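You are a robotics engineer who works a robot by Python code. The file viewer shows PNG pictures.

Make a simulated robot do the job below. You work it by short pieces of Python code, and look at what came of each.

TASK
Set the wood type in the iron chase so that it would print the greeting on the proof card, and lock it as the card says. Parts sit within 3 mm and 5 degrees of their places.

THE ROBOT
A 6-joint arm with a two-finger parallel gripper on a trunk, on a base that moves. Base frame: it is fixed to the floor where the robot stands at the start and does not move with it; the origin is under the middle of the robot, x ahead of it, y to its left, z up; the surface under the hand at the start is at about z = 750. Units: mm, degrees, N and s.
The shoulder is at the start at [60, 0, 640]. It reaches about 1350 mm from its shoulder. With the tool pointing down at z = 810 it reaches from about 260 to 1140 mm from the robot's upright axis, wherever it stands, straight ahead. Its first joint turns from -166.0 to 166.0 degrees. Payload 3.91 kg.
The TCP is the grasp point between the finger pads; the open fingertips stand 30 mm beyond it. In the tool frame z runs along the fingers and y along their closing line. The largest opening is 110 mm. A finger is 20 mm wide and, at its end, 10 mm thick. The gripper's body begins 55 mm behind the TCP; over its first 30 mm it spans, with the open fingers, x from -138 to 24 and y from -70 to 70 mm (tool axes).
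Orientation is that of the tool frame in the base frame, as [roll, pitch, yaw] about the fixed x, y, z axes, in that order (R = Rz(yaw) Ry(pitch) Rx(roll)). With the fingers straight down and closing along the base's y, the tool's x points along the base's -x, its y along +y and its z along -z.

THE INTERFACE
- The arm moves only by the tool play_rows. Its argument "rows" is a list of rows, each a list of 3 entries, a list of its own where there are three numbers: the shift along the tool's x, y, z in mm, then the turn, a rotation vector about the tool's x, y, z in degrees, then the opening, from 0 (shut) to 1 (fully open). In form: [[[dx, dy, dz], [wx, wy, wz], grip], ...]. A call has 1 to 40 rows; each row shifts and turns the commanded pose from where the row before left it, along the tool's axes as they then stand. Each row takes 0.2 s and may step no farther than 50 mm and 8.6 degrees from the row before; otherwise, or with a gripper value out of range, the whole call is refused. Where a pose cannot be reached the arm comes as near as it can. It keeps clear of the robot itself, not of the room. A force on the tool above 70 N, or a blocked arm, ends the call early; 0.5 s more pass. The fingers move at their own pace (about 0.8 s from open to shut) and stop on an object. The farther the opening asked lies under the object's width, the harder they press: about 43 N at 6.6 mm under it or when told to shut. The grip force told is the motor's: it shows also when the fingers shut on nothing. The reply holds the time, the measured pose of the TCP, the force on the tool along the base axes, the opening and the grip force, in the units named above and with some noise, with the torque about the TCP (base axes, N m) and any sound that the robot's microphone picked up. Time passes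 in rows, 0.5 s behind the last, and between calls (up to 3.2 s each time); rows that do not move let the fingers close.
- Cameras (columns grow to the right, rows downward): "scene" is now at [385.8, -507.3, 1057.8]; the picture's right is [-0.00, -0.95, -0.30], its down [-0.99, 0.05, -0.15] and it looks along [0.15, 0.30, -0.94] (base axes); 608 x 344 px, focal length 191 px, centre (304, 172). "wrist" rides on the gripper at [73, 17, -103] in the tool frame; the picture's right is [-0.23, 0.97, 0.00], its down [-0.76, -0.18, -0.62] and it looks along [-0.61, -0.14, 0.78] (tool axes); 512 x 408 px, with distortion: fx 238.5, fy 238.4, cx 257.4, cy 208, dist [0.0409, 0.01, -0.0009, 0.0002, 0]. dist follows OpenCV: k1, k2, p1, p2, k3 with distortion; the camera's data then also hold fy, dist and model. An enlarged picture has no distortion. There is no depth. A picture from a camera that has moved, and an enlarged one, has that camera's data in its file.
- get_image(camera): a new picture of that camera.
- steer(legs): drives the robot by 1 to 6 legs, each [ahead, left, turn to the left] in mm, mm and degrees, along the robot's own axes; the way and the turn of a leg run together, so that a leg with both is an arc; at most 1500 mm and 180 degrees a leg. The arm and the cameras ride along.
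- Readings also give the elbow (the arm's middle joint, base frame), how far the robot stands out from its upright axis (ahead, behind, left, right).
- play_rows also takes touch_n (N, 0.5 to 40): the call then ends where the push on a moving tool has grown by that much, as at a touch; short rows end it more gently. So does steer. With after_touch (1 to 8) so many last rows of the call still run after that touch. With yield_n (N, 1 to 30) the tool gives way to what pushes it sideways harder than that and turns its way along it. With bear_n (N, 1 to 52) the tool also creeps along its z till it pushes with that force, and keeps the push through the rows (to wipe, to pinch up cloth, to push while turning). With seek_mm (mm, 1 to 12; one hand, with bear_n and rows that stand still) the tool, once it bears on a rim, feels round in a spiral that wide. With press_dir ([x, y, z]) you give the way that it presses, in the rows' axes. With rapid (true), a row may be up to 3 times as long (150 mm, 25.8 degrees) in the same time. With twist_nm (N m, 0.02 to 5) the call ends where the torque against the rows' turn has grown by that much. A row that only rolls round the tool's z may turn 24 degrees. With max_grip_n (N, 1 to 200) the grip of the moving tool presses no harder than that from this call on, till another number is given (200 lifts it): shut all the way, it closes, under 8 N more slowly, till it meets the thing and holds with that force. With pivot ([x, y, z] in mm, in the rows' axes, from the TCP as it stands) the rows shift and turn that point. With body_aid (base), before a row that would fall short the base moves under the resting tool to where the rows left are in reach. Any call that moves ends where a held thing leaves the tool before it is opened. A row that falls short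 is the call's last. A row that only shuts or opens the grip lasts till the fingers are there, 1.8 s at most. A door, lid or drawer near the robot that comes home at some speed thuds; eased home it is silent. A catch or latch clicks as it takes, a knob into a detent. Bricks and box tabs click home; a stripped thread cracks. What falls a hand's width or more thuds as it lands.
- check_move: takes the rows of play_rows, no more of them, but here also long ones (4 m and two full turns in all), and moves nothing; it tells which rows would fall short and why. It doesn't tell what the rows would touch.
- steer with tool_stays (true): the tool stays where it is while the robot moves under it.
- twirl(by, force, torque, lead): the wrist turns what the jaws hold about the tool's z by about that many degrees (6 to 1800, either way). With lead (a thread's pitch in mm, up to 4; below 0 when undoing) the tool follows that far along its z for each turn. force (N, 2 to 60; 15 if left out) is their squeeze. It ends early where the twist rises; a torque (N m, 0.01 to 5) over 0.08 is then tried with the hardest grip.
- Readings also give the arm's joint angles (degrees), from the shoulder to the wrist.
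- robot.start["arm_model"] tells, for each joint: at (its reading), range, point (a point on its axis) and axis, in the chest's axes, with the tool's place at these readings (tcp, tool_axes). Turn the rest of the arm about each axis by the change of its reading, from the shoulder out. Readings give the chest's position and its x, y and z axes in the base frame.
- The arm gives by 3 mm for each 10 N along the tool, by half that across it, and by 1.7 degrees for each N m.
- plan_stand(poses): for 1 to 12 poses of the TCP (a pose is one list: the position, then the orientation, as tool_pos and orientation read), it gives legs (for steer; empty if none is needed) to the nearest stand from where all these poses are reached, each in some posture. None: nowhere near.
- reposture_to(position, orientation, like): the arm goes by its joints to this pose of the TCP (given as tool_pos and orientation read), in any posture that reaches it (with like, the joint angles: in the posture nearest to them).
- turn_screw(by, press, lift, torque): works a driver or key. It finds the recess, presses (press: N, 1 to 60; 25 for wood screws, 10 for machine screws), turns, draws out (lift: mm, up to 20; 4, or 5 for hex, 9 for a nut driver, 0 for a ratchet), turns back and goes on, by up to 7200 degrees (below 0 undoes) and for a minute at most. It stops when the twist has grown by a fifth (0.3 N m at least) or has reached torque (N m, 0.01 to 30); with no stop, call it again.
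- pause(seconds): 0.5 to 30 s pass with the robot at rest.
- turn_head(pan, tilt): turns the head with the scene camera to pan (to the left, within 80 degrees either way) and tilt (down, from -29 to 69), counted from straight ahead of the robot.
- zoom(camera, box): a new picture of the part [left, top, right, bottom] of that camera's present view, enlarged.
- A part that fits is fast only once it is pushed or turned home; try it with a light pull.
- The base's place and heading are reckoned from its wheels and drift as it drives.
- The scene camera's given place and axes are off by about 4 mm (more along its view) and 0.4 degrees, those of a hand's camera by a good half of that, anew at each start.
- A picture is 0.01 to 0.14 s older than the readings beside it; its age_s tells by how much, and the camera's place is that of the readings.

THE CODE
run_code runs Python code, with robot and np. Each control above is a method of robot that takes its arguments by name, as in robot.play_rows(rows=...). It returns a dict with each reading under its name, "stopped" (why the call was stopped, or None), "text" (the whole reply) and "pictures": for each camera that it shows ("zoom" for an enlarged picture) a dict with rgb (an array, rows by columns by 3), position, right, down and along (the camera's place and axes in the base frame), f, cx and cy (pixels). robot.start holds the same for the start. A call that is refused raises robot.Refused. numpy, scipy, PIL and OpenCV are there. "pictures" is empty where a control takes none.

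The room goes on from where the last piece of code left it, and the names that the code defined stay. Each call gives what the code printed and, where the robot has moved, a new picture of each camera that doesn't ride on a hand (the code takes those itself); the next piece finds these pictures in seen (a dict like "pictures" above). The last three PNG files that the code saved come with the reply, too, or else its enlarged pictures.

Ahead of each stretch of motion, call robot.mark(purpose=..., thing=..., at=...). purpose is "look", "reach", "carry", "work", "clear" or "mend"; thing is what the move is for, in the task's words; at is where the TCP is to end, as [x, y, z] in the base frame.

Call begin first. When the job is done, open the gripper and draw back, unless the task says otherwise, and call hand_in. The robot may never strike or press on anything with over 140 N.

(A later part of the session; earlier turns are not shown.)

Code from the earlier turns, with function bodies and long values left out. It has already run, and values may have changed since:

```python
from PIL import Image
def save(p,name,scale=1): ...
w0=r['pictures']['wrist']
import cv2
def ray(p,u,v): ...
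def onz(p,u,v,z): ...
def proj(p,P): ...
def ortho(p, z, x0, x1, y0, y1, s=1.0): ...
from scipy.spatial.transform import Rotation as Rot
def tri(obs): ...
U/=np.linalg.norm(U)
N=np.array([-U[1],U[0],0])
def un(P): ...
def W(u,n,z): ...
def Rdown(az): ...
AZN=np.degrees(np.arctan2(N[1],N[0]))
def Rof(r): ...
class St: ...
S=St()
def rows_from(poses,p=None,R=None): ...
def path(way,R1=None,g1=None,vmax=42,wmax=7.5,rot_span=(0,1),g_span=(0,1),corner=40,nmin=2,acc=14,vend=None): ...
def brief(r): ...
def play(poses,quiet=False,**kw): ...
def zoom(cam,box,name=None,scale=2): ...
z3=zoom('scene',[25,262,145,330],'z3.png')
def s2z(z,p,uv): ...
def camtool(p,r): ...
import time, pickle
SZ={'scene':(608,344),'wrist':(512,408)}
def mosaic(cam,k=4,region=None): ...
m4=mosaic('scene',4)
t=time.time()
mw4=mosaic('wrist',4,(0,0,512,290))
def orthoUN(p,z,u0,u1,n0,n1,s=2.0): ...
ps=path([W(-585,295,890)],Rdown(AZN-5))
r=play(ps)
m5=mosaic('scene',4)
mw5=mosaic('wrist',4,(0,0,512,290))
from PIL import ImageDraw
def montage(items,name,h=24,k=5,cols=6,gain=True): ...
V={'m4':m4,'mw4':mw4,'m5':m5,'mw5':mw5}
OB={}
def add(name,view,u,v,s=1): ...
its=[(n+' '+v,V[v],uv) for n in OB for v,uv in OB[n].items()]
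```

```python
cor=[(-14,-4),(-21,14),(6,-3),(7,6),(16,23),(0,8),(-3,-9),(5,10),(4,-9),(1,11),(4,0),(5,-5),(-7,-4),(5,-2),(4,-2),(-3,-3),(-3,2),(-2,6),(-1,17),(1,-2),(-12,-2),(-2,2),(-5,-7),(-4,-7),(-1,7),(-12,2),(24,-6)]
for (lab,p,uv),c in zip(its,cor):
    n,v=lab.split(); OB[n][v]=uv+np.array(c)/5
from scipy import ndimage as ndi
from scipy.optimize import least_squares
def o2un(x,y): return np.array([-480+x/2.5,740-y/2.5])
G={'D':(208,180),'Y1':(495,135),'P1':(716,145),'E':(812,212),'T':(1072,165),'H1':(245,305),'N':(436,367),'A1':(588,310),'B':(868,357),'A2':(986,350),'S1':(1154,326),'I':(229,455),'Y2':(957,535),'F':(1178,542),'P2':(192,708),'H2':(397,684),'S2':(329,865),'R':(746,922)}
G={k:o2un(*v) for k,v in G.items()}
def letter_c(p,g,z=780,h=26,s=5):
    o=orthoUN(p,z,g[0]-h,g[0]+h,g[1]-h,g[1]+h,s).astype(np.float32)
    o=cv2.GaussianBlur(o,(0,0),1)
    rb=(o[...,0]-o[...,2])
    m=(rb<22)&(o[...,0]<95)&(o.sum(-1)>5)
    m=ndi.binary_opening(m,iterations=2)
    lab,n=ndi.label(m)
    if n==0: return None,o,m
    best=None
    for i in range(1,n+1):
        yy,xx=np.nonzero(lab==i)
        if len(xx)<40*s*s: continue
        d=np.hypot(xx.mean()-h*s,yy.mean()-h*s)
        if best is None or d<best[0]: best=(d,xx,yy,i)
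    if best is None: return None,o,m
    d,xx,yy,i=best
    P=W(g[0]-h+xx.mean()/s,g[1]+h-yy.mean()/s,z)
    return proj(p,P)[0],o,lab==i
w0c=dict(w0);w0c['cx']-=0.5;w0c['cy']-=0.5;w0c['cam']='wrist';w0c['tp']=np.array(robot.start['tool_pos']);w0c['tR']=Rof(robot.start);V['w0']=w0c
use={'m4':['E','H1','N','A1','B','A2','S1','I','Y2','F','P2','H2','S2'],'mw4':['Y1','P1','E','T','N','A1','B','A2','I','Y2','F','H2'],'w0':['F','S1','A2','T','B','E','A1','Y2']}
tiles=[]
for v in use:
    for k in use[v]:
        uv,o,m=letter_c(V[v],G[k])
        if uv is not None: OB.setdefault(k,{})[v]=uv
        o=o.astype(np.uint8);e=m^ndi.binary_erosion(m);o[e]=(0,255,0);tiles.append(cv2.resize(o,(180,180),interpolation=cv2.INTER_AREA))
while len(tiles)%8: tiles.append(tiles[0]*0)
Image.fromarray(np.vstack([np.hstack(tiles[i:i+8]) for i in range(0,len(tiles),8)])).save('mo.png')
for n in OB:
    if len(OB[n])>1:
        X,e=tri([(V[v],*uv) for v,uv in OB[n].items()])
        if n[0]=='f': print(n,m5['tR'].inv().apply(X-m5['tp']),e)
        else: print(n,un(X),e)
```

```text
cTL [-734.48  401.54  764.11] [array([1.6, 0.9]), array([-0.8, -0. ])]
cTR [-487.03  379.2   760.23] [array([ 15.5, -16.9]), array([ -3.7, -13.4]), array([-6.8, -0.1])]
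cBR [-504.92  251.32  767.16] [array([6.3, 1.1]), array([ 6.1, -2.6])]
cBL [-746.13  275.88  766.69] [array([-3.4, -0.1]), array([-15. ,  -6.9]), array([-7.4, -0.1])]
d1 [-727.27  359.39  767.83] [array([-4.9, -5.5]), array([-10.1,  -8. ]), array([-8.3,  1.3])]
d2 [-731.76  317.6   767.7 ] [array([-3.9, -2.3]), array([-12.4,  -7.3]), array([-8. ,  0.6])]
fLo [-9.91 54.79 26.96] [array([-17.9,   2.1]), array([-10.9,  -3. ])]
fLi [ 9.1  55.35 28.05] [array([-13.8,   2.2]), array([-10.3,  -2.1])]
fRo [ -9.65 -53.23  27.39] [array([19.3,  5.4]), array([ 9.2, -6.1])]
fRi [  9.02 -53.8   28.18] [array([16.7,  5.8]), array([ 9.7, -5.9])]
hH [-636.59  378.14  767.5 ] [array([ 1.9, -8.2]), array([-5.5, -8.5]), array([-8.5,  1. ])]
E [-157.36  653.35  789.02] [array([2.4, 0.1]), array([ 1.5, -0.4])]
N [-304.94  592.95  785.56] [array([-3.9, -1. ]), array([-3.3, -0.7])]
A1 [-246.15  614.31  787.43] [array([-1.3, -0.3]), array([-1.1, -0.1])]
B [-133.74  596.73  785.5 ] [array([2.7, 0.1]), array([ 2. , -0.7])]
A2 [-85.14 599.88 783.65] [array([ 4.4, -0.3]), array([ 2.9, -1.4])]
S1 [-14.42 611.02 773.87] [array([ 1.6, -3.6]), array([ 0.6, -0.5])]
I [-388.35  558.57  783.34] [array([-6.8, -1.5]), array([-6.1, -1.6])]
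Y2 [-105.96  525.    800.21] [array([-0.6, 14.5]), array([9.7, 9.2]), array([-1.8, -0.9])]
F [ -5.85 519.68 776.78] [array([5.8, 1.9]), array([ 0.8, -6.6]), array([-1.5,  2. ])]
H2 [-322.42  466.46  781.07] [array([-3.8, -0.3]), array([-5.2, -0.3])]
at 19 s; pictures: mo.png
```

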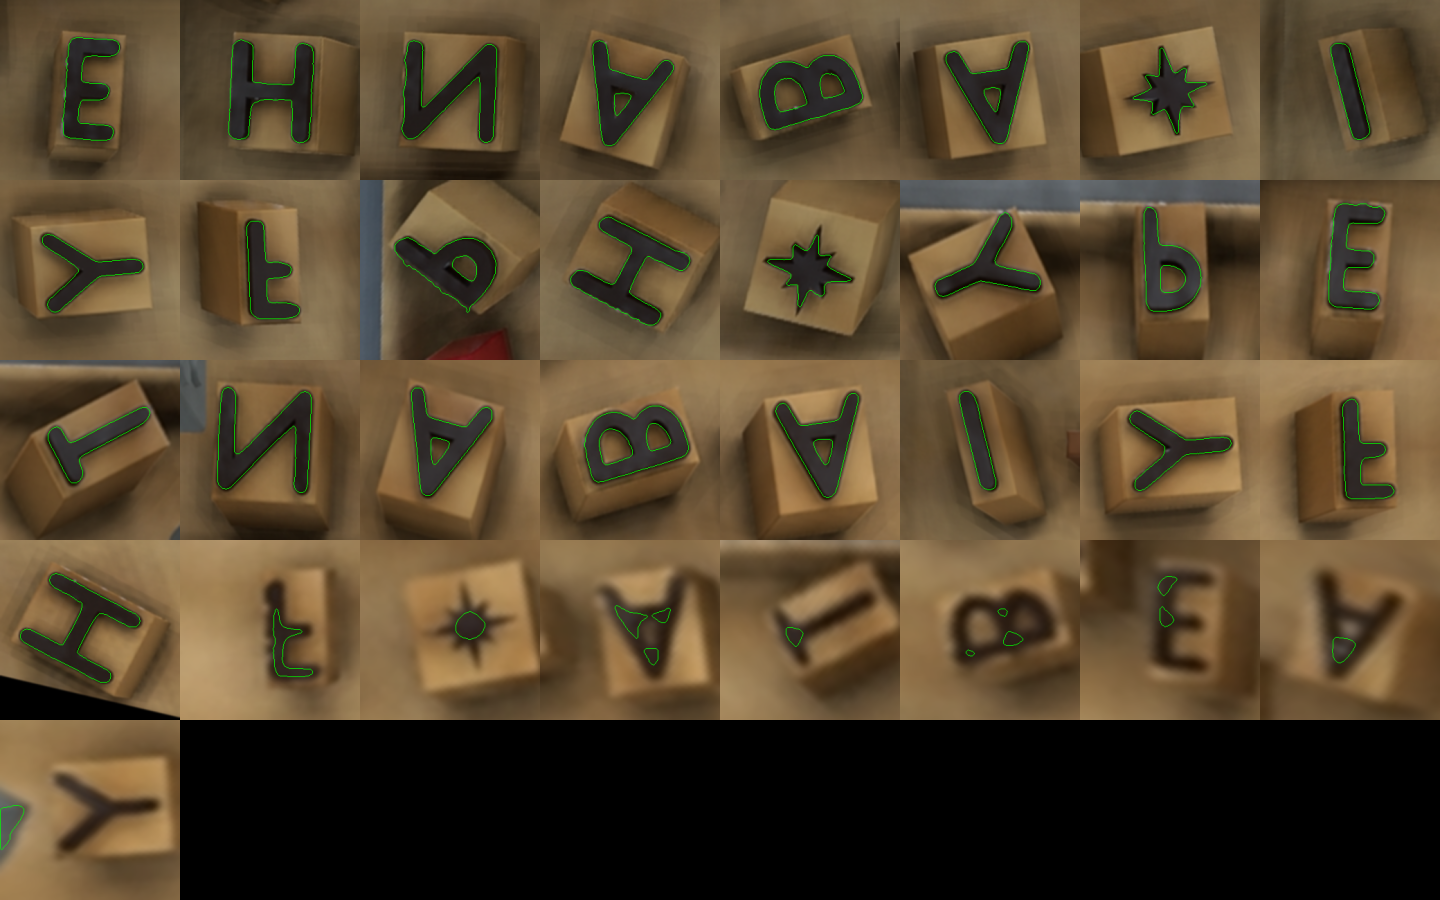

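```python
for k in OB:
    if k!='S1': OB[k].pop('w0',None)
STN={'m4':'4','mw4':'4','m5':'5','mw5':'5','w0':'0'}
def corr(p,c,t=None):
    q={k:v for k,v in p.items()}
    A=np.stack([p['right'],p['down'],p['along']],1); A=Rot.from_matrix(A).as_matrix()
    pos=np.asarray(p['position'])+A@c[:3]; A=A@Rot.from_rotvec(c[3:6],degrees=True).as_matrix()
    if t is not None:
        Rt=Rot.from_rotvec(t[3:],degrees=True).as_matrix(); pos=p['tp']+t[:3]+Rt@(pos-p['tp']); A=Rt@A
    q['position']=pos;q['right'],q['down'],q['along']=A.T
    return q
def bundle(verbose=True,flat=(),sp=0.2,sr=0.07):
    names=[n for n in OB if len(OB[n])>1 and n[0]!='f']; st=sorted(set(STN.values()))
    X0=[tri([(V[v],*uv) for v,uv in OB[n].items()])[0] for n in names]
    x0=np.r_[np.zeros(12),10,55,30,np.zeros(6*len(st)),np.ravel(X0)]
    def unpack(x):
        C={'scene':x[:6],'wrist':x[6:12]};fg=x[12:15];T=dict(zip(st,x[15:15+6*len(st)].reshape(-1,6)));X=dict(zip(names,x[15+6*len(st):].reshape(-1,3)))
        return C,fg,T,X
    def res(x,det=False):
        C,fg,T,X=unpack(x);Q={v:corr(V[v],C[V[v]['cam']],T[STN[v]]) for v in STN};out=[];D={}
        for n in names:
            for v,uv in OB[n].items():
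                e=proj(Q[v],X[n])[0]-uv; out+=list(e/(0.7 if V[v]['f']>400 else 0.3)); D[n,v]=e
        for n,(sx,sy) in dict(fLo=(-1,1),fLi=(1,1),fRo=(-1,-1),fRi=(1,-1)).items():
            for v,uv in OB[n].items():
                p=V[v];e=proj(corr(p,C[p['cam']]),p['tp']+p['tR'].apply([sx*fg[0],sy*fg[1],fg[2]]))[0]-uv; out+=list(e/2.0);D[n,v]=e
        out+=list((fg-[10,55,30])/[1,0.3,0.5])
        out+=list(C['scene']/[3,3,5,.4,.4,.4])+list(C['wrist']/[2,2,3,.3,.3,.3])
        for s in st: out+=list(T[s]/[sp,sp,sp,sr,sr,sr])
        for grp in flat:
            zs=np.array([X[n][2] for n in grp if n in X]); out+=list((zs-zs.mean())/0.4)
        return D if det else np.array(out)
    sol=least_squares(res,x0,loss='soft_l1',x_scale='jac');C,fg,T,X=unpack(sol.x)
    sd=np.sqrt(np.diag(np.linalg.inv(sol.jac.T@sol.jac)))
    if verbose:
        print('cost',sol.cost,len(sol.fun)-len(x0));print(C,fg,'\nsd',sd[:15]);print(T)
        D=res(sol.x,True)
        for n in OB:
            if len(OB[n])>1: print(n,un(X[n]) if n in X else '',{v:tuple(D[n,v].round(1).tolist()) for v in OB[n]})
    return C,fg,T,X
CAL,fg,TT,XX=bundle()
```

```text
cost 24.930319717018712 43
{'scene': array([ 1.08, -3.46, -3.06, -0.33,  0.12,  0.24]), 'wrist': array([ 0.14, -1.57,  1.63,  0.24, -0.3 , -0.05])} [ 9.57 55.79 29.92] 
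sd [0.27 0.46 0.65 0.16 0.11 0.08 0.42 0.62 0.79 0.19 0.11 0.11 0.14 0.29 0.5 ]
{'0': array([ 0.01, -0.04,  0.01, -0.02, -0.01, -0.  ]), '4': array([ 0.  ,  0.05, -0.01, -0.01,  0.04, -0.05]), '5': array([-0.02, -0.02,  0.01,  0.03, -0.03,  0.03])}
cTL [-734.29  405.67  763.51] {'m5': (0.0, 0.0), 'm4': (-0.0, -0.0)}
cTR [-485.93  379.9   758.45] {'m5': (-0.2, -1.7), 'mw5': (-1.6, -5.4), 'm4': (-0.3, 1.2)}
cBR [-501.88  249.95  763.06] {'m5': (0.2, 0.0), 'mw5': (0.2, -0.1)}
cBL [-748.34  276.79  763.97] {'m5': (0.1, 0.2), 'mw5': (0.1, 0.1), 'm4': (0.0, -0.3)}
d1 [-729.31  361.51  764.25] {'m5': (0.5, -0.0), 'mw5': (0.7, 0.3), 'm4': (-0.0, 0.1)}
d2 [-733.93  319.01  764.46] {'m5': (0.1, 0.1), 'mw5': (0.2, 0.1), 'm4': (0.1, -0.1)}
fLo  {'m5': (-1.2, -0.5), 'mw5': (-1.1, -3.3)}
fLi  {'m5': (-0.3, 0.5), 'mw5': (-2.0, 0.6)}
fRo  {'m5': (0.4, -0.8), 'mw5': (0.4, 0.1)}
fRi  {'m5': (-0.6, 0.9), 'mw5': (1.0, 0.4)}
hH [-637.02  380.3   764.3 ] {'m5': (0.3, 0.3), 'mw5': (0.9, 0.6), 'm4': (0.1, -0.3)}
E [-152.29  661.07  770.6 ] {'m4': (0.4, 0.0), 'mw4': (0.6, -0.1)}
N [-306.92  596.28  772.36] {'m4': (-0.1, -0.0), 'mw4': (-0.2, -0.0)}
A1 [-246.04  619.03  772.01] {'m4': (0.4, 0.0), 'mw4': (0.5, 0.0)}
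B [-128.39  599.96  771.28] {'m4': (0.1, 0.0), 'mw4': (0.1, -0.0)}
A2 [-77.81 602.93 770.27] {'m4': (-0.0, -0.0), 'mw4': (-0.0, 0.0)}
S1 [-11.15 611.98 774.31] {'m4': (-0.0, 0.1), 'w0': (-0.1, 0.1)}
I [-392.05  560.51  772.76] {'m4': (-0.8, -0.1), 'mw4': (-0.8, -0.3)}
Y2 [-93.32 525.91 771.88] {'m4': (-0.3, -0.0), 'mw4': (-0.3, 0.1)}
F [  0.07 520.2  770.42] {'m4': (-0.1, -0.0), 'mw4': (-0.1, 0.1)}
H2 [-323.93  465.57  773.44] {'m4': (-1.7, -0.1), 'mw4': (-0.7, -0.1)}
at 19 s; pictures: none, as the robot has not moved
```

```python
OB['cTR'].pop('mw5')
CAL,fg,TT,XX=bundle(flat=[['cTL','cTR','cBR','cBL','d1','d2','hH'],['E','N','A1','B','A2','S1','I','Y2','F','H2']])
def C(p): return corr(p,CAL[p['cam']])
def setchase():
    global CO,CU,CN
    cs=[XX[k] for k in('cTL','cTR','cBR','cBL')]
    CO=np.mean(cs,0);d=cs[1]-cs[0]+cs[2]-cs[3];d[2]=0;CU=d/np.linalg.norm(d);CN=np.array([-CU[1],CU[0],0]);
    print(CO,un(CO),np.degrees(np.arctan2(CN[1],CN[0])),[ch(c) for c in cs])
def ch(P): P=np.asarray(P);return np.array([(P-CO)@CU,(P-CO)@CN,P[2]])
def CW(a,b,z): P=CO+a*CU+b*CN; return np.array([P[0],P[1],z])
setchase()
def orthoF(p,z,O,A,B,a0,a1,b0,b1,s):
    us=a0+np.arange(int(round((a1-a0)*s)))/s; ns=b1-np.arange(int(round((b1-b0)*s)))/s
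    Nn,Uu=np.meshgrid(ns,us,indexing='ij')
    P=Uu.reshape(-1,1)*A+Nn.reshape(-1,1)*B+[O[0],O[1],z]
    uv=proj(p,P).reshape(*Uu.shape,2).astype(np.float32)
    Z=((P-p['position'])@p['along']).reshape(Uu.shape); uv[Z<10]=-1e4
    return cv2.remap(np.asarray(p['rgb']).astype(np.uint8),uv[...,0],uv[...,1],cv2.INTER_CUBIC)
def ticks(im,a0,a1,b0,b1,s,step=10,gam=1.0,mx=255):
    im=(np.clip(im/mx,0,1)**gam*255).astype(np.uint8)
    T=Image.fromarray(im);d=ImageDraw.Draw(T)
    for a in np.arange(np.ceil(a0/step)*step,a1,step):
        d.text(((a-a0)*s+2,0),'%d'%a,fill=(255,255,0))
        for b in np.arange(np.ceil(b0/step)*step,b1,step):
            x,y=(a-a0)*s,(b1-b)*s; d.line([x-2,y,x+2,y],fill=(0,255,0));d.line([x,y-2,x,y+2],fill=(0,255,0))
    for b in np.arange(np.ceil(b0/step)*step,b1,step): d.text((0,(b1-b)*s-10),'%d'%b,fill=(255,255,0))
    return np.array(T)
def oc(p,z,a0,a1,b0,b1,s,**k): return ticks(orthoF(p,z,CO,CU,CN,a0,a1,b0,b1,s),a0,a1,b0,b1,s,**k)
zt=CO[2]
Image.fromarray(np.hstack([oc(C(p),zt,a,a+36,-55,55,10,mx=140) for p in(m5,mw5) for a in(-126,90)])).save('o1.png')
Image.fromarray(np.vstack([oc(C(p),zt,-135,135,-72,72,4,mx=140) for p in(m4,)]+[ticks(orthoF(corr(z3,np.zeros(6)),zt+4,CO,CU,CN,-135,135,-72,72,4),-135,135,-72,72,4,mx=140)])).save('o2.png')
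```

```text
cost 34.020869156598785 58
{'scene': array([ 1.05, -3.14, -2.73, -0.27,  0.15,  0.25]), 'wrist': array([ 0.12, -2.13,  2.05,  0.07, -0.24, -0.18])} [ 9.55 55.56 29.9 ] 
sd [0.24 0.44 0.6  0.15 0.09 0.07 0.4  0.55 0.67 0.15 0.1  0.09 0.14 0.25 0.51]
{'0': array([-0.05, -0.03, -0.01, -0.02,  0.03, -0.  ]), '4': array([ 0.09,  0.07,  0.02, -0.01, -0.  , -0.01]), '5': array([-0.03, -0.04, -0.01, -0.01,  0.01,  0.02])}
cTL [-733.82  405.43  763.47] {'m5': (-0.1, -0.0), 'm4': (0.1, 0.1)}
cTR [-485.73  379.4   758.6 ] {'m5': (0.1, -0.2), 'm4': (-0.4, 2.5)}
cBR [-502.14  250.51  763.84] {'m5': (0.5, -0.1), 'mw5': (0.3, -0.3)}
cBL [-747.67  276.81  763.78] {'m5': (0.6, 0.2), 'mw5': (0.5, 0.2), 'm4': (0.1, -0.3)}
d1 [-728.93  361.36  764.09] {'m5': (0.4, -0.1), 'mw5': (0.5, 0.1), 'm4': (0.0, 0.0)}
d2 [-733.44  318.95  764.28] {'m5': (0.3, 0.1), 'mw5': (0.3, 0.1), 'm4': (0.1, -0.2)}
fLo  {'m5': (-1.5, -0.6), 'mw5': (-2.0, -1.8)}
fLi  {'m5': (-0.5, 0.8), 'mw5': (-2.5, 2.2)}
fRo  {'m5': (0.3, -1.3), 'mw5': (-0.2, -0.4)}
fRi  {'m5': (-0.6, 0.8), 'mw5': (0.5, -0.2)}
hH [-636.77  380.16  764.27] {'m5': (0.2, -0.0), 'mw5': (0.1, -0.2), 'm4': (-0.2, -0.2)}
E [-153.12  660.28  773.7 ] {'m4': (0.1, 0.1), 'mw4': (0.1, 0.2)}
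N [-306.69  596.13  773.69] {'m4': (-0.5, 0.1), 'mw4': (-0.5, 0.0)}
A1 [-246.07  618.8   773.73] {'m4': (-0.0, 0.0), 'mw4': (-0.0, 0.0)}
B [-129.26  599.9   773.75] {'m4': (-0.0, -0.0), 'mw4': (-0.1, 0.0)}
A2 [-79.46 602.74 773.64] {'m4': (-0.0, 0.2), 'mw4': (0.0, 0.4)}
S1 [-11.31 612.18 774.  ] {'m4': (-0.3, -0.0), 'w0': (-0.1, -0.1)}
I [-391.6   560.42  773.67] {'m4': (-1.0, 0.1), 'mw4': (-0.8, -0.1)}
Y2 [-94.24 526.51 773.82] {'m4': (-0.2, -0.2), 'mw4': (-0.3, -0.1)}
F [ -2.25 520.96 773.59] {'m4': (0.3, 0.4), 'mw4': (0.3, 0.1)}
H2 [-323.49  465.95  773.87] {'m4': (-1.2, -0.5), 'mw4': (-0.7, -0.3)}
[699.08   0.88 762.42] [-617.34  328.04  762.42] -67.99543752745771 [array([-123.99,   64.68,  763.47]), array([125.46,  64.95, 758.6 ]), array([122.74, -64.95, 763.84]), array([-124.21,  -64.68,  763.78])]
at 19 s; pictures: o1.png, o2.png
```

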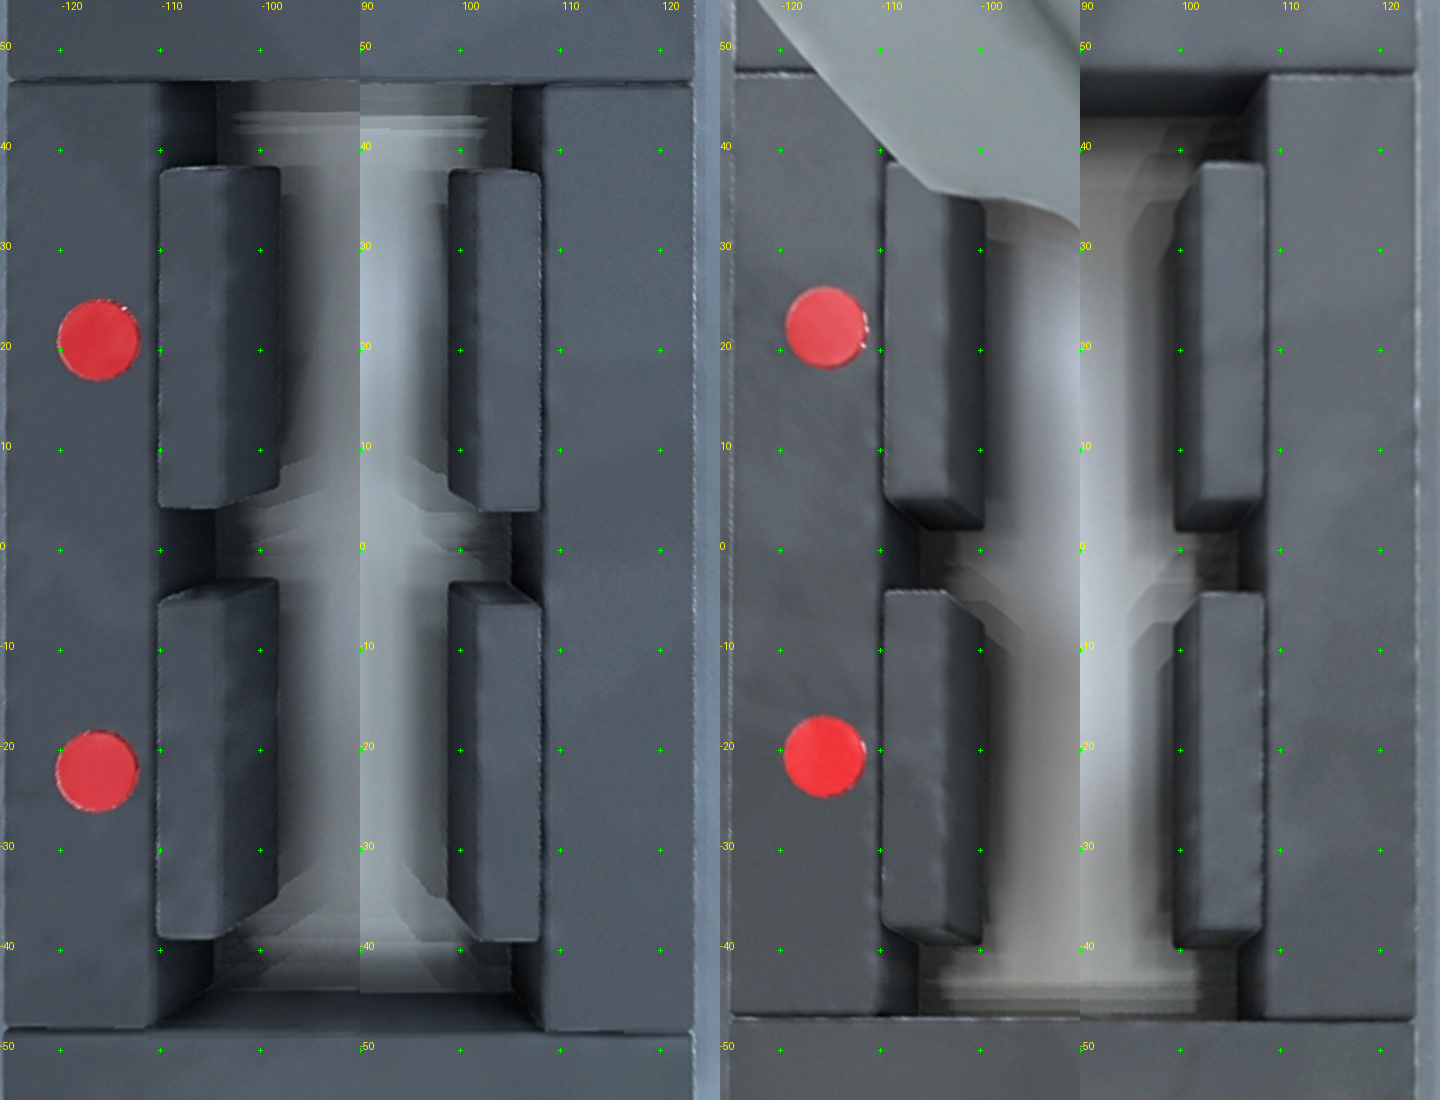

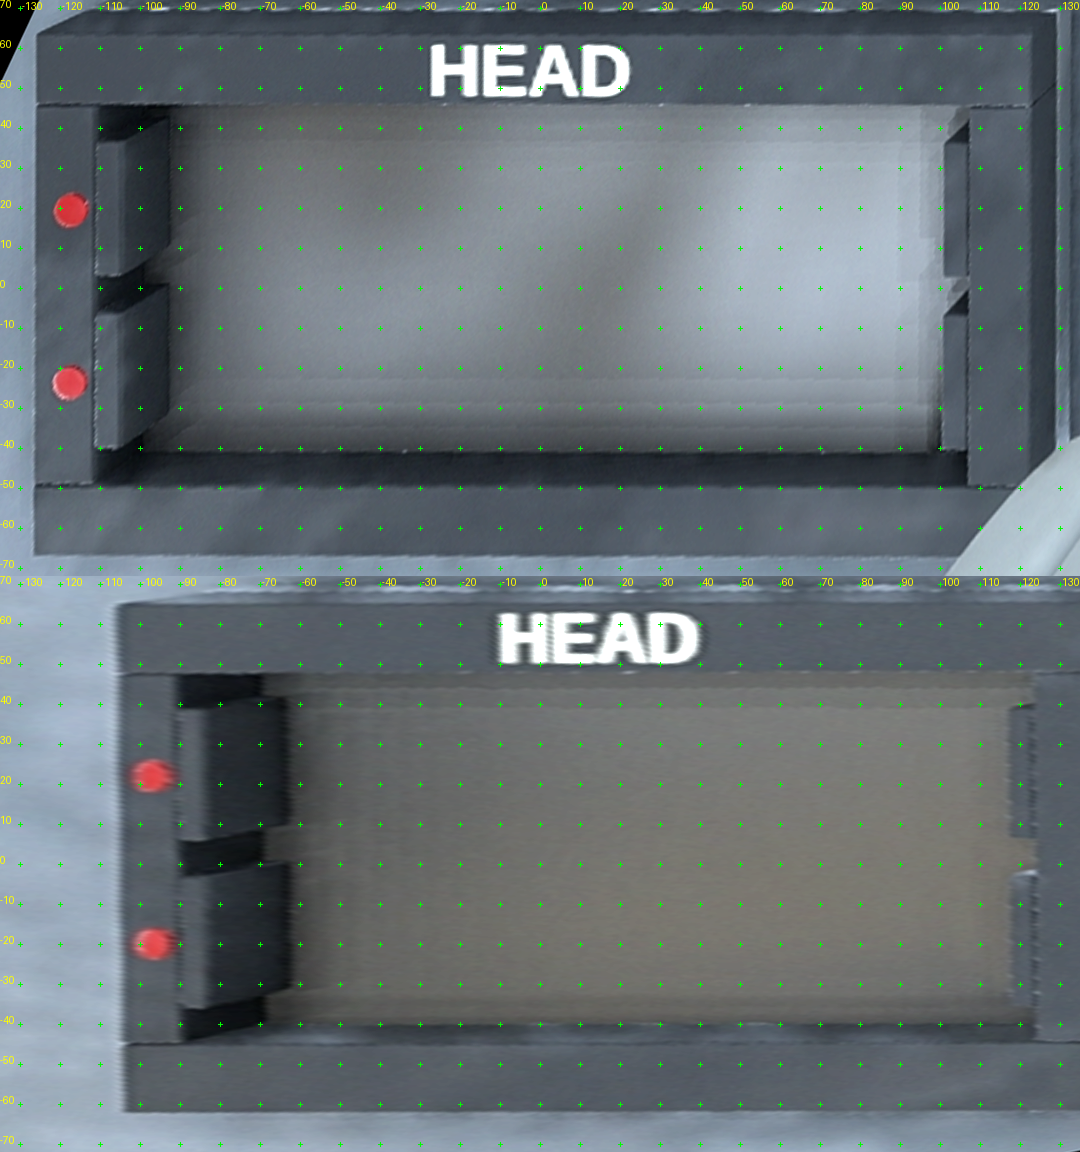

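```python
OB['cTR'].pop('m4'); OB['cTR']['mw5']=np.array([569/.7+7/5,588/.7+6/5])
FLAT=[['cTL','cTR','cBR','cBL','d1','d2','hH'],['E','N','A1','B','A2','S1','I','Y2','F','H2']]
CAL,fg,TT,XX=bundle(flat=FLAT,verbose=False); print(CAL,fg); setchase(); print(un(XX['A2']))
def crop(p,P,h,k):
    u,v=proj(p,P)[0]; M=np.array([[k,0,(h-u)*k],[0,k,(h-v)*k]],float)
    return cv2.warpAffine(p['rgb'].astype(np.uint8),M,(int(2*h*k),int(2*h*k)),flags=cv2.INTER_CUBIC),(u-h,v-h,k)
def ot(p,z,g,h=32,s=7,**k): return ticks(orthoUN(p,z,g[0]-h,g[0]+h,g[1]-h,g[1]+h,s),g[0]-h,g[0]+h,g[1]-h,g[1]+h,s,**k)
Image.fromarray(np.vstack([np.hstack([ot(C(p),772,g,mx=200) for g in[(-80,600),(-5,520),(-390,560)]]) for p in(m4,mw4)])).save('o1.png')
Image.fromarray(np.hstack([crop(C(m4),W(-410,415,770),100,3.5)[0],crop(C(m5),W(-410,415,770),200,1.75)[0]])).save('o2.png')
Image.fromarray(np.hstack([crop(C(m4),W(10,690,770),100,3.5)[0],crop(C(mw5),W(-410,415,770),100,3.5)[0]])).save('o3.png')
```

```text
{'scene': array([ 1.23, -2.76, -2.36, -0.18,  0.07,  0.24]), 'wrist': array([ 0.03, -2.19,  2.73,  0.08, -0.19, -0.17])} [ 9.49 55.3  29.89]
[699.65   1.29 764.2 ] [-618.03  327.95  764.2 ] -68.07804043507323 [array([-122.82,   64.48,  764.12]), array([122.83,  64.39, 764.22]), array([122.95, -64.39, 764.24]), array([-122.96,  -64.48,  764.21])]
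[-79.97 602.66 773.98]
at 19 s; pictures: o1.png, o2.png, o3.png
```

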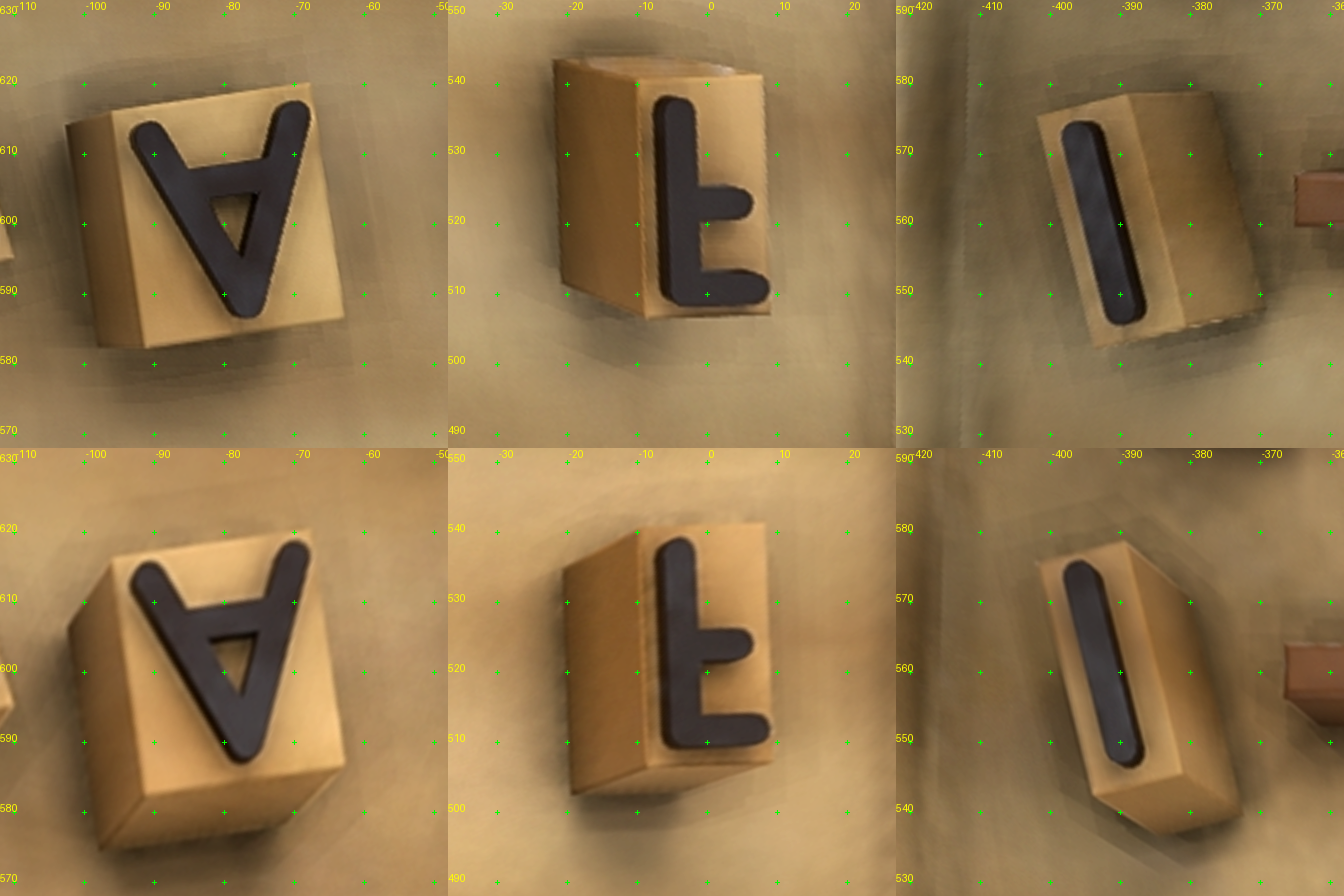

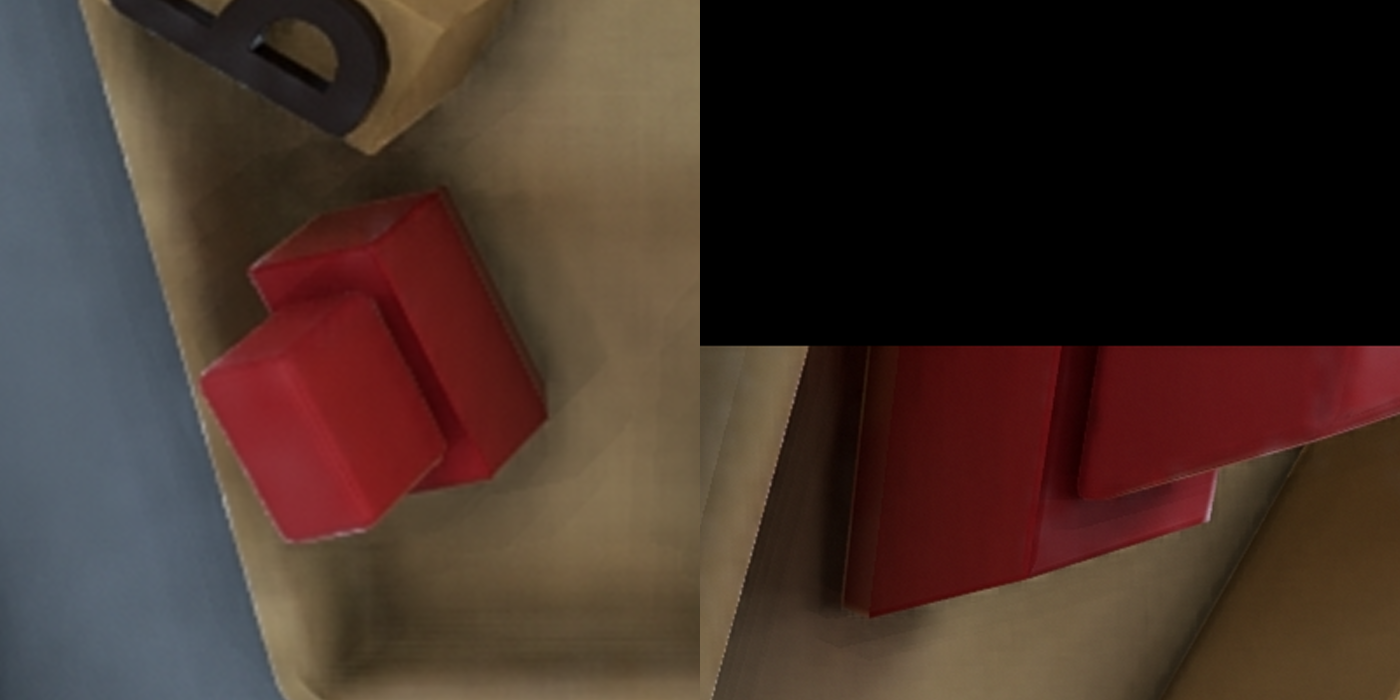

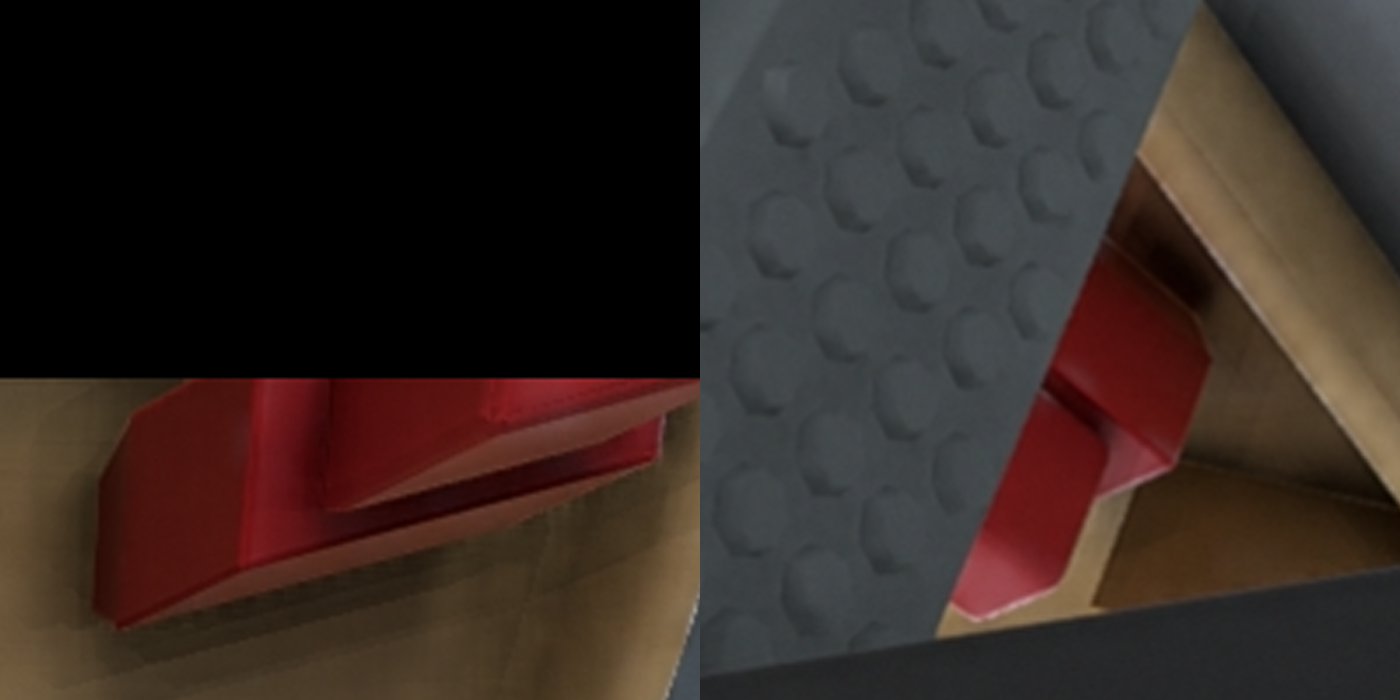

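```python
def box_edges(c,R,dim,which=None):
    # c = centre of the box, R 3x3, dim full sizes
    h=np.asarray(dim)/2;E=[]
    for ax in range(3):
        a,b=[i for i in range(3) if i!=ax]
        for sa in(-1,1):
            for sb in(-1,1):
                p=np.zeros(3);p[a]=sa*h[a];p[b]=sb*h[b];q=p.copy();p[ax]=-h[ax];q[ax]=h[ax]
                na=np.zeros(3);na[a]=sa;nb=np.zeros(3);nb[b]=sb
                kind='v' if ax==2 else ('t' if sb>0 else 'b')
                E.append((c+R@p,c+R@q,R@na,R@nb,kind))
    return E
def Rz(a): return Rot.from_euler('z',a,degrees=True).as_matrix()
def prep(p):
    if 'fl' not in p:
        p['fl']=cv2.GaussianBlur(p['rgb'].astype(np.float32),(0,0),0.8)
    return p['fl']
def samp(im,uv):
    return cv2.remap(im,uv[...,0].astype(np.float32),uv[...,1].astype(np.float32),cv2.INTER_LINEAR,borderMode=cv2.BORDER_CONSTANT,borderValue=0)
def dark(c): return ((c[...,0]-c[...,2])<20)&(c[...,0]<85)
def find_edges(p,E,rng,seg=7.0,bad=dark,hide=None,thr=1.0):
    im=prep(p);out=[]
    for i,(a,b,n1,n2,kind) in enumerate(E):
        v=p['position']-(a+b)/2;v/=np.linalg.norm(v)
        f1,f2=v@n1,v@n2
        if max(f1,f2)<0.0: continue
        L=np.linalg.norm(b-a);ns=int(np.clip(round(L/seg),1,12))
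        for s in range(ns):
            t=0.08+0.84*(s+np.linspace(0.05,0.95,12))/ns
            P=a+t[:,None]*(b-a)
            if hide is not None and hide(p,P).any(): continue
            if ((P-p['position'])@p['along']).min()<10: continue
            uv=proj(p,P);d=uv[-1]-uv[0]
            if np.linalg.norm(d)<3: continue
            d/=np.linalg.norm(d);n=np.array([-d[1],d[0]])
            mmpx=((P.mean(0)-p['position'])@p['along'])/p['f']; r=max(2.0,rng/mmpx)
            o=np.arange(-r-2,r+2.01,0.5)
            prof=samp(im,uv[:,None,:]+o[None,:,None]*n)
            ok=(prof.sum(-1)>3)
            if bad is not None: ok&=~bad(prof)
            ok=ndi.binary_erosion(ok,np.ones((1,9)),border_value=1)
            g=(prof[:,2:]-prof[:,:-2]);w=ok[:,1:-1].astype(float)
            cnt=w.sum(0);gm=(g*w[...,None]).sum(0)/np.maximum(cnt,1)[:,None];m=np.linalg.norm(gm,axis=-1)*(cnt>=5);oo=o[1:-1]
            sc=m*np.exp(-0.5*(oo/(r*0.9))**2);sc[np.abs(oo)>r]=0
            j=int(np.argmax(sc))
            if m[j]<thr or j==0 or j==len(m)-1 or m[j-1]>m[j] or m[j+1]>m[j] or m[j-1]==0 or m[j+1]==0: continue
            den=m[j-1]-2*m[j]+m[j+1];off=oo[j]+(0.25*(m[j-1]-m[j+1])/den if den<0 else 0)
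            out.append((i,t.mean(),proj(p,a+t.mean()*(b-a))[0]+off*n,n,min(1,m[j]/5)**0.5,mmpx))
    return out
def fit(views,model,x0,sig,rngs=(2.5,1.5,0.8,0.6),**k):
    x0=np.array(x0,float);sig=np.array(sig,float);x=x0.copy();fr=sig>0
    for rng in rngs:
        E=model(x);ob=[(p,find_edges(p,E,rng,**k)) for p in views]
        def res(y):
            xx=x.copy();xx[fr]=y;E=model(xx);o=[]
            for p,L in ob:
                if not L: continue
                P=np.array([E[i][0]+t*(E[i][1]-E[i][0]) for i,t,*_ in L]);uv=proj(p,P)
                o.append(np.sum((uv-np.array([l[2] for l in L]))*np.array([l[3] for l in L]),1)*np.array([l[4]*l[5] for l in L])/0.15)
            return np.r_[np.concatenate(o) if o else [],(y-x0[fr])/sig[fr]]
        sol=least_squares(res,x[fr],loss='cauchy',f_scale=max(1,rng*1.5));x[fr]=sol.x
    r=sol.fun[:-fr.sum()]
    return x,dict(n=len(r),inl=float(np.mean(np.abs(r)<2)) if len(r) else 0,med=float(np.median(np.abs(r))*0.15) if len(r) else 9,ob=ob)
def overlay(p,E,size=240,pad=1.25,lab='',centre=None,h=None,gam=0.8,allv=False):
    P=np.array([q for e in E for q in e[:2]]);uv=proj(p,P)
    c=(uv.min(0)+uv.max(0))/2 if centre is None else proj(p,centre)[0]
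    h=np.max(uv.max(0)-uv.min(0))/2*pad if h is None else h;k=size/2/h
    M=np.array([[k,0,(h-c[0])*k],[0,k,(h-c[1])*k]],float)
    t=cv2.warpAffine(p['rgb'],M,(size,size),flags=cv2.INTER_CUBIC if k>1 else cv2.INTER_AREA)
    t=np.ascontiguousarray(((t/255.)**gam*255).astype(np.uint8))
    for a,b,n1,n2,kind in E:
        v=p['position']-(a+b)/2
        if max(v@n1,v@n2)<0 and not allv: continue
        q=(proj(p,[a,b])-c+h)*k
        L=np.linalg.norm(q[1]-q[0]);n=max(2,int(L/7))
        for s in np.linspace(0,1,n):
            x,y=np.round(q[0]+s*(q[1]-q[0])).astype(int) if np.all(np.abs(q)<1e5) else (-1,-1)
            if 0<=x<size and 0<=y<size: t[y,x]=(0,255,0); t[y,min(x+1,size-1)]=(0,255,0)
    cv2.putText(t,lab,(2,12),cv2.FONT_HERSHEY_SIMPLEX,0.45,(255,255,0),1)
    return t
def sheet(tiles,name,cols=6):
    tiles=list(tiles)
    while len(tiles)%cols: tiles.append(tiles[0]*0)
    Image.fromarray(np.vstack([np.hstack(tiles[i:i+cols]) for i in range(0,len(tiles),cols)])).save(name)
AZU=AZN-90
def blockmodel(x): # u,n,angle of the letter's top from +n (ccw), w, l, ztop, h
    return box_edges(W(x[0],x[1],x[5]-x[6]/2),Rz(AZU+x[2]),[x[3],x[4],x[6]])
c4,cw4,c5,cw5=C(m4),C(mw4),C(m5),C(mw5)
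Image.fromarray(ticks(orthoUN(c4,772.3,-440,40,340,700,3),-440,40,340,700,3,step=20)).save('o1.png')
Image.fromarray(ticks(orthoUN(cw4,772.3,-440,40,560,730,3),-440,40,560,730,3,step=20)).save('o2.png')
```

```text
at 19 s; pictures: o1.png, o2.png
```

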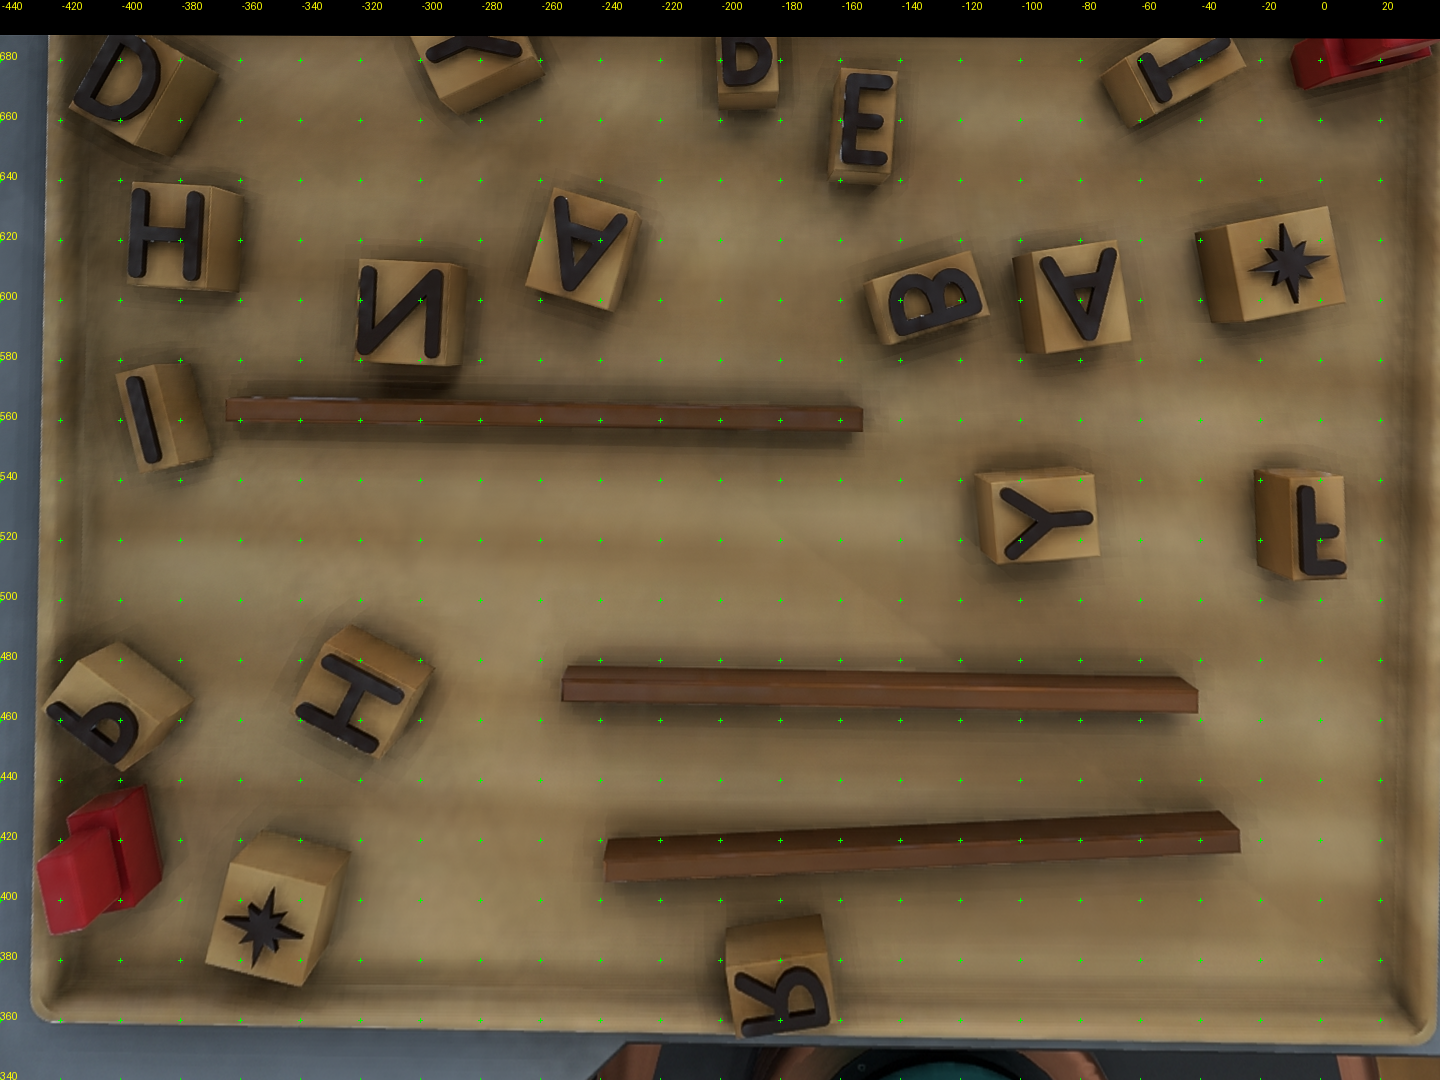

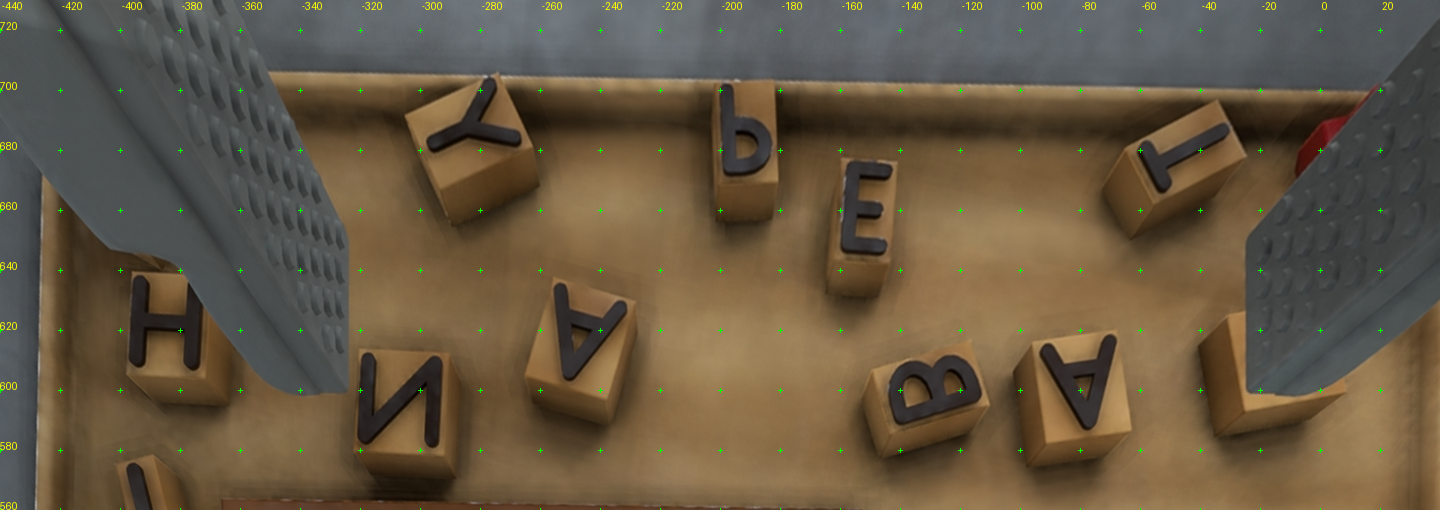

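```python
def px(x,y,top=700): return (-440+x/3,top-y/3)
I0={'D':(*px(123,76),150,25),'Y1':(*px(470,124,730),156,28),'P1':(*px(745,130,730),179,21),'E':(*px(868,120),176,18),'T':(*px(1185,152,730),118,21),'H1':(*px(170,236),-2,27),'N':(*px(403,313),-2,30),'A1':(*px(584,249),164,28.5),'B':(*px(932,298),-72,22),'A2':(*px(1078,296),-170.5,28.5),'S1':(*px(1286,262),10,34),'I':(*px(144,419),13.5,12.5),'Y2':(*px(1046,519),94,28),'F':(*px(1321,528),181,17.5),'P2':(*px(101,722),-129,21),'H2':(*px(351,703),63,27),'S2':(*px(268,922),-14,34),'R':(*px(782,1000),-82,22)}
def inview(p,P):
    uv=proj(p,P)[0];return 0<=uv[0]<p['rgb'].shape[1] and 0<=uv[1]<p['rgb'].shape[0] and p['rgb'][int(uv[1]),int(uv[0])].sum()>0
BL={};tiles=[]
for k,g in I0.items():
    vs=[p for p in(c4,cw4) if inview(p,W(g[0],g[1],772))]
    if k in('D','S1'): vs=[c4]
    two=len(vs)==2
    x,i=fit(vs,blockmodel,[*g,34.2,772.3,20],[3,3,5,2,1,2 if two else 0,2]);BL[k]=x
    print(k,x,i['n'],round(i['inl'],2),round(i['med'],2))
    tiles+=[overlay(p,blockmodel(x),lab=k) for p in vs]
sheet(tiles,'o1.png')
ST={};tiles=[]
for k,g in dict(s1=(-259,561.5,-0.9),s2=(-147,468,-1.0),s3=(-132.5,415,2.6)).items():
    x,i=fit([c4,cw4],blockmodel,[*g,213,7.6,765,12],[3,3,2,4,1,4,4],bad=None,rngs=(4,2.5,1.5,0.8,0.6));ST[k]=x;print(k,x,i['n'],i['inl'],i['med'])
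    for p in(c4,cw4):
        for sg in(-1,1): tiles.append(overlay(p,blockmodel(x),size=360,centre=W(x[0]+sg*104*np.cos(np.radians(x[2])),x[1]+sg*104*np.sin(np.radians(x[2])),762),h=40,lab=k,gam=0.6))
sheet(tiles,'o2.png',4)
```

```text
D [-399.52  673.88  150.66   29.55   34.39  772.3    18.97] 26 0.88 0.05
Y1 [-284.1   688.62  156.46   28.96   34.51  772.3    19.09] 8 0.88 0.02
P1 [-191.33  686.58  182.18   20.31   33.45  771.22   19.18] 37 1.0 0.05
E [-151.44  659.57  176.01   18.35   34.28  773.12   19.38] 40 0.88 0.05
T [-44.79 679.74 118.32  21.46  35.01 771.91  18.7 ] 45 1.0 0.06
H1 [-383.99  621.76   -3.13   26.54   34.38  772.45   22.59] 38 0.95 0.04
N [-306.63  596.08   -2.8    29.25   34.3   772.39   19.62] 37 0.81 0.04
A1 [-246.65  617.33  163.5    28.54   34.27  772.35   20.15] 51 0.94 0.05
B [-129.61  601.28  -72.81   22.3    34.16  771.63   20.25] 41 0.88 0.07
A2 [ -79.68  601.32 -171.45   28.62   34.14  772.49   20.27] 53 0.94 0.06
S1 [-11.48 612.27  10.67  34.43  32.74 772.3   19.67] 29 0.97 0.03
I [-391.38  560.4    13.93   13.29   34.34  772.1    18.74] 44 0.89 0.05
Y2 [-91.63 527.04  94.49  27.25  34.49 772.17  19.85] 58 0.93 0.05
F [  0.05 523.82 182.34  17.59  34.33 771.78  20.5 ] 49 0.98 0.07
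P2 [-407.03  461.22 -127.67   20.64   34.35  772.3    19.55] 19 0.95 0.03
H2 [-323.09  466.15   62.89   26.31   33.96  772.52   21.03] 43 0.95 0.08
S2 [-351.52  391.92  -14.51   32.98   34.68  772.3    18.81] 34 1.0 0.05
R [-179.42  365.05  -81.98   21.71   34.73  772.3    26.36] 17 0.88 0.05
s1 [-260.89  562.12   -0.91  220.1     7.36  762.1    -0.06] 56 0.9464285714285714 0.061442292842151996
s2 [-145.35  465.11   -1.1   218.42    7.35  764.25   12.2 ] 56 0.8571428571428571 0.05126280094809691
s3 [-133.19  415.08    2.62  213.81    5.87  759.43    0.01] 53 0.9811320754716981 0.01754258593893386
at 19 s; pictures: o1.png, o2.png
```

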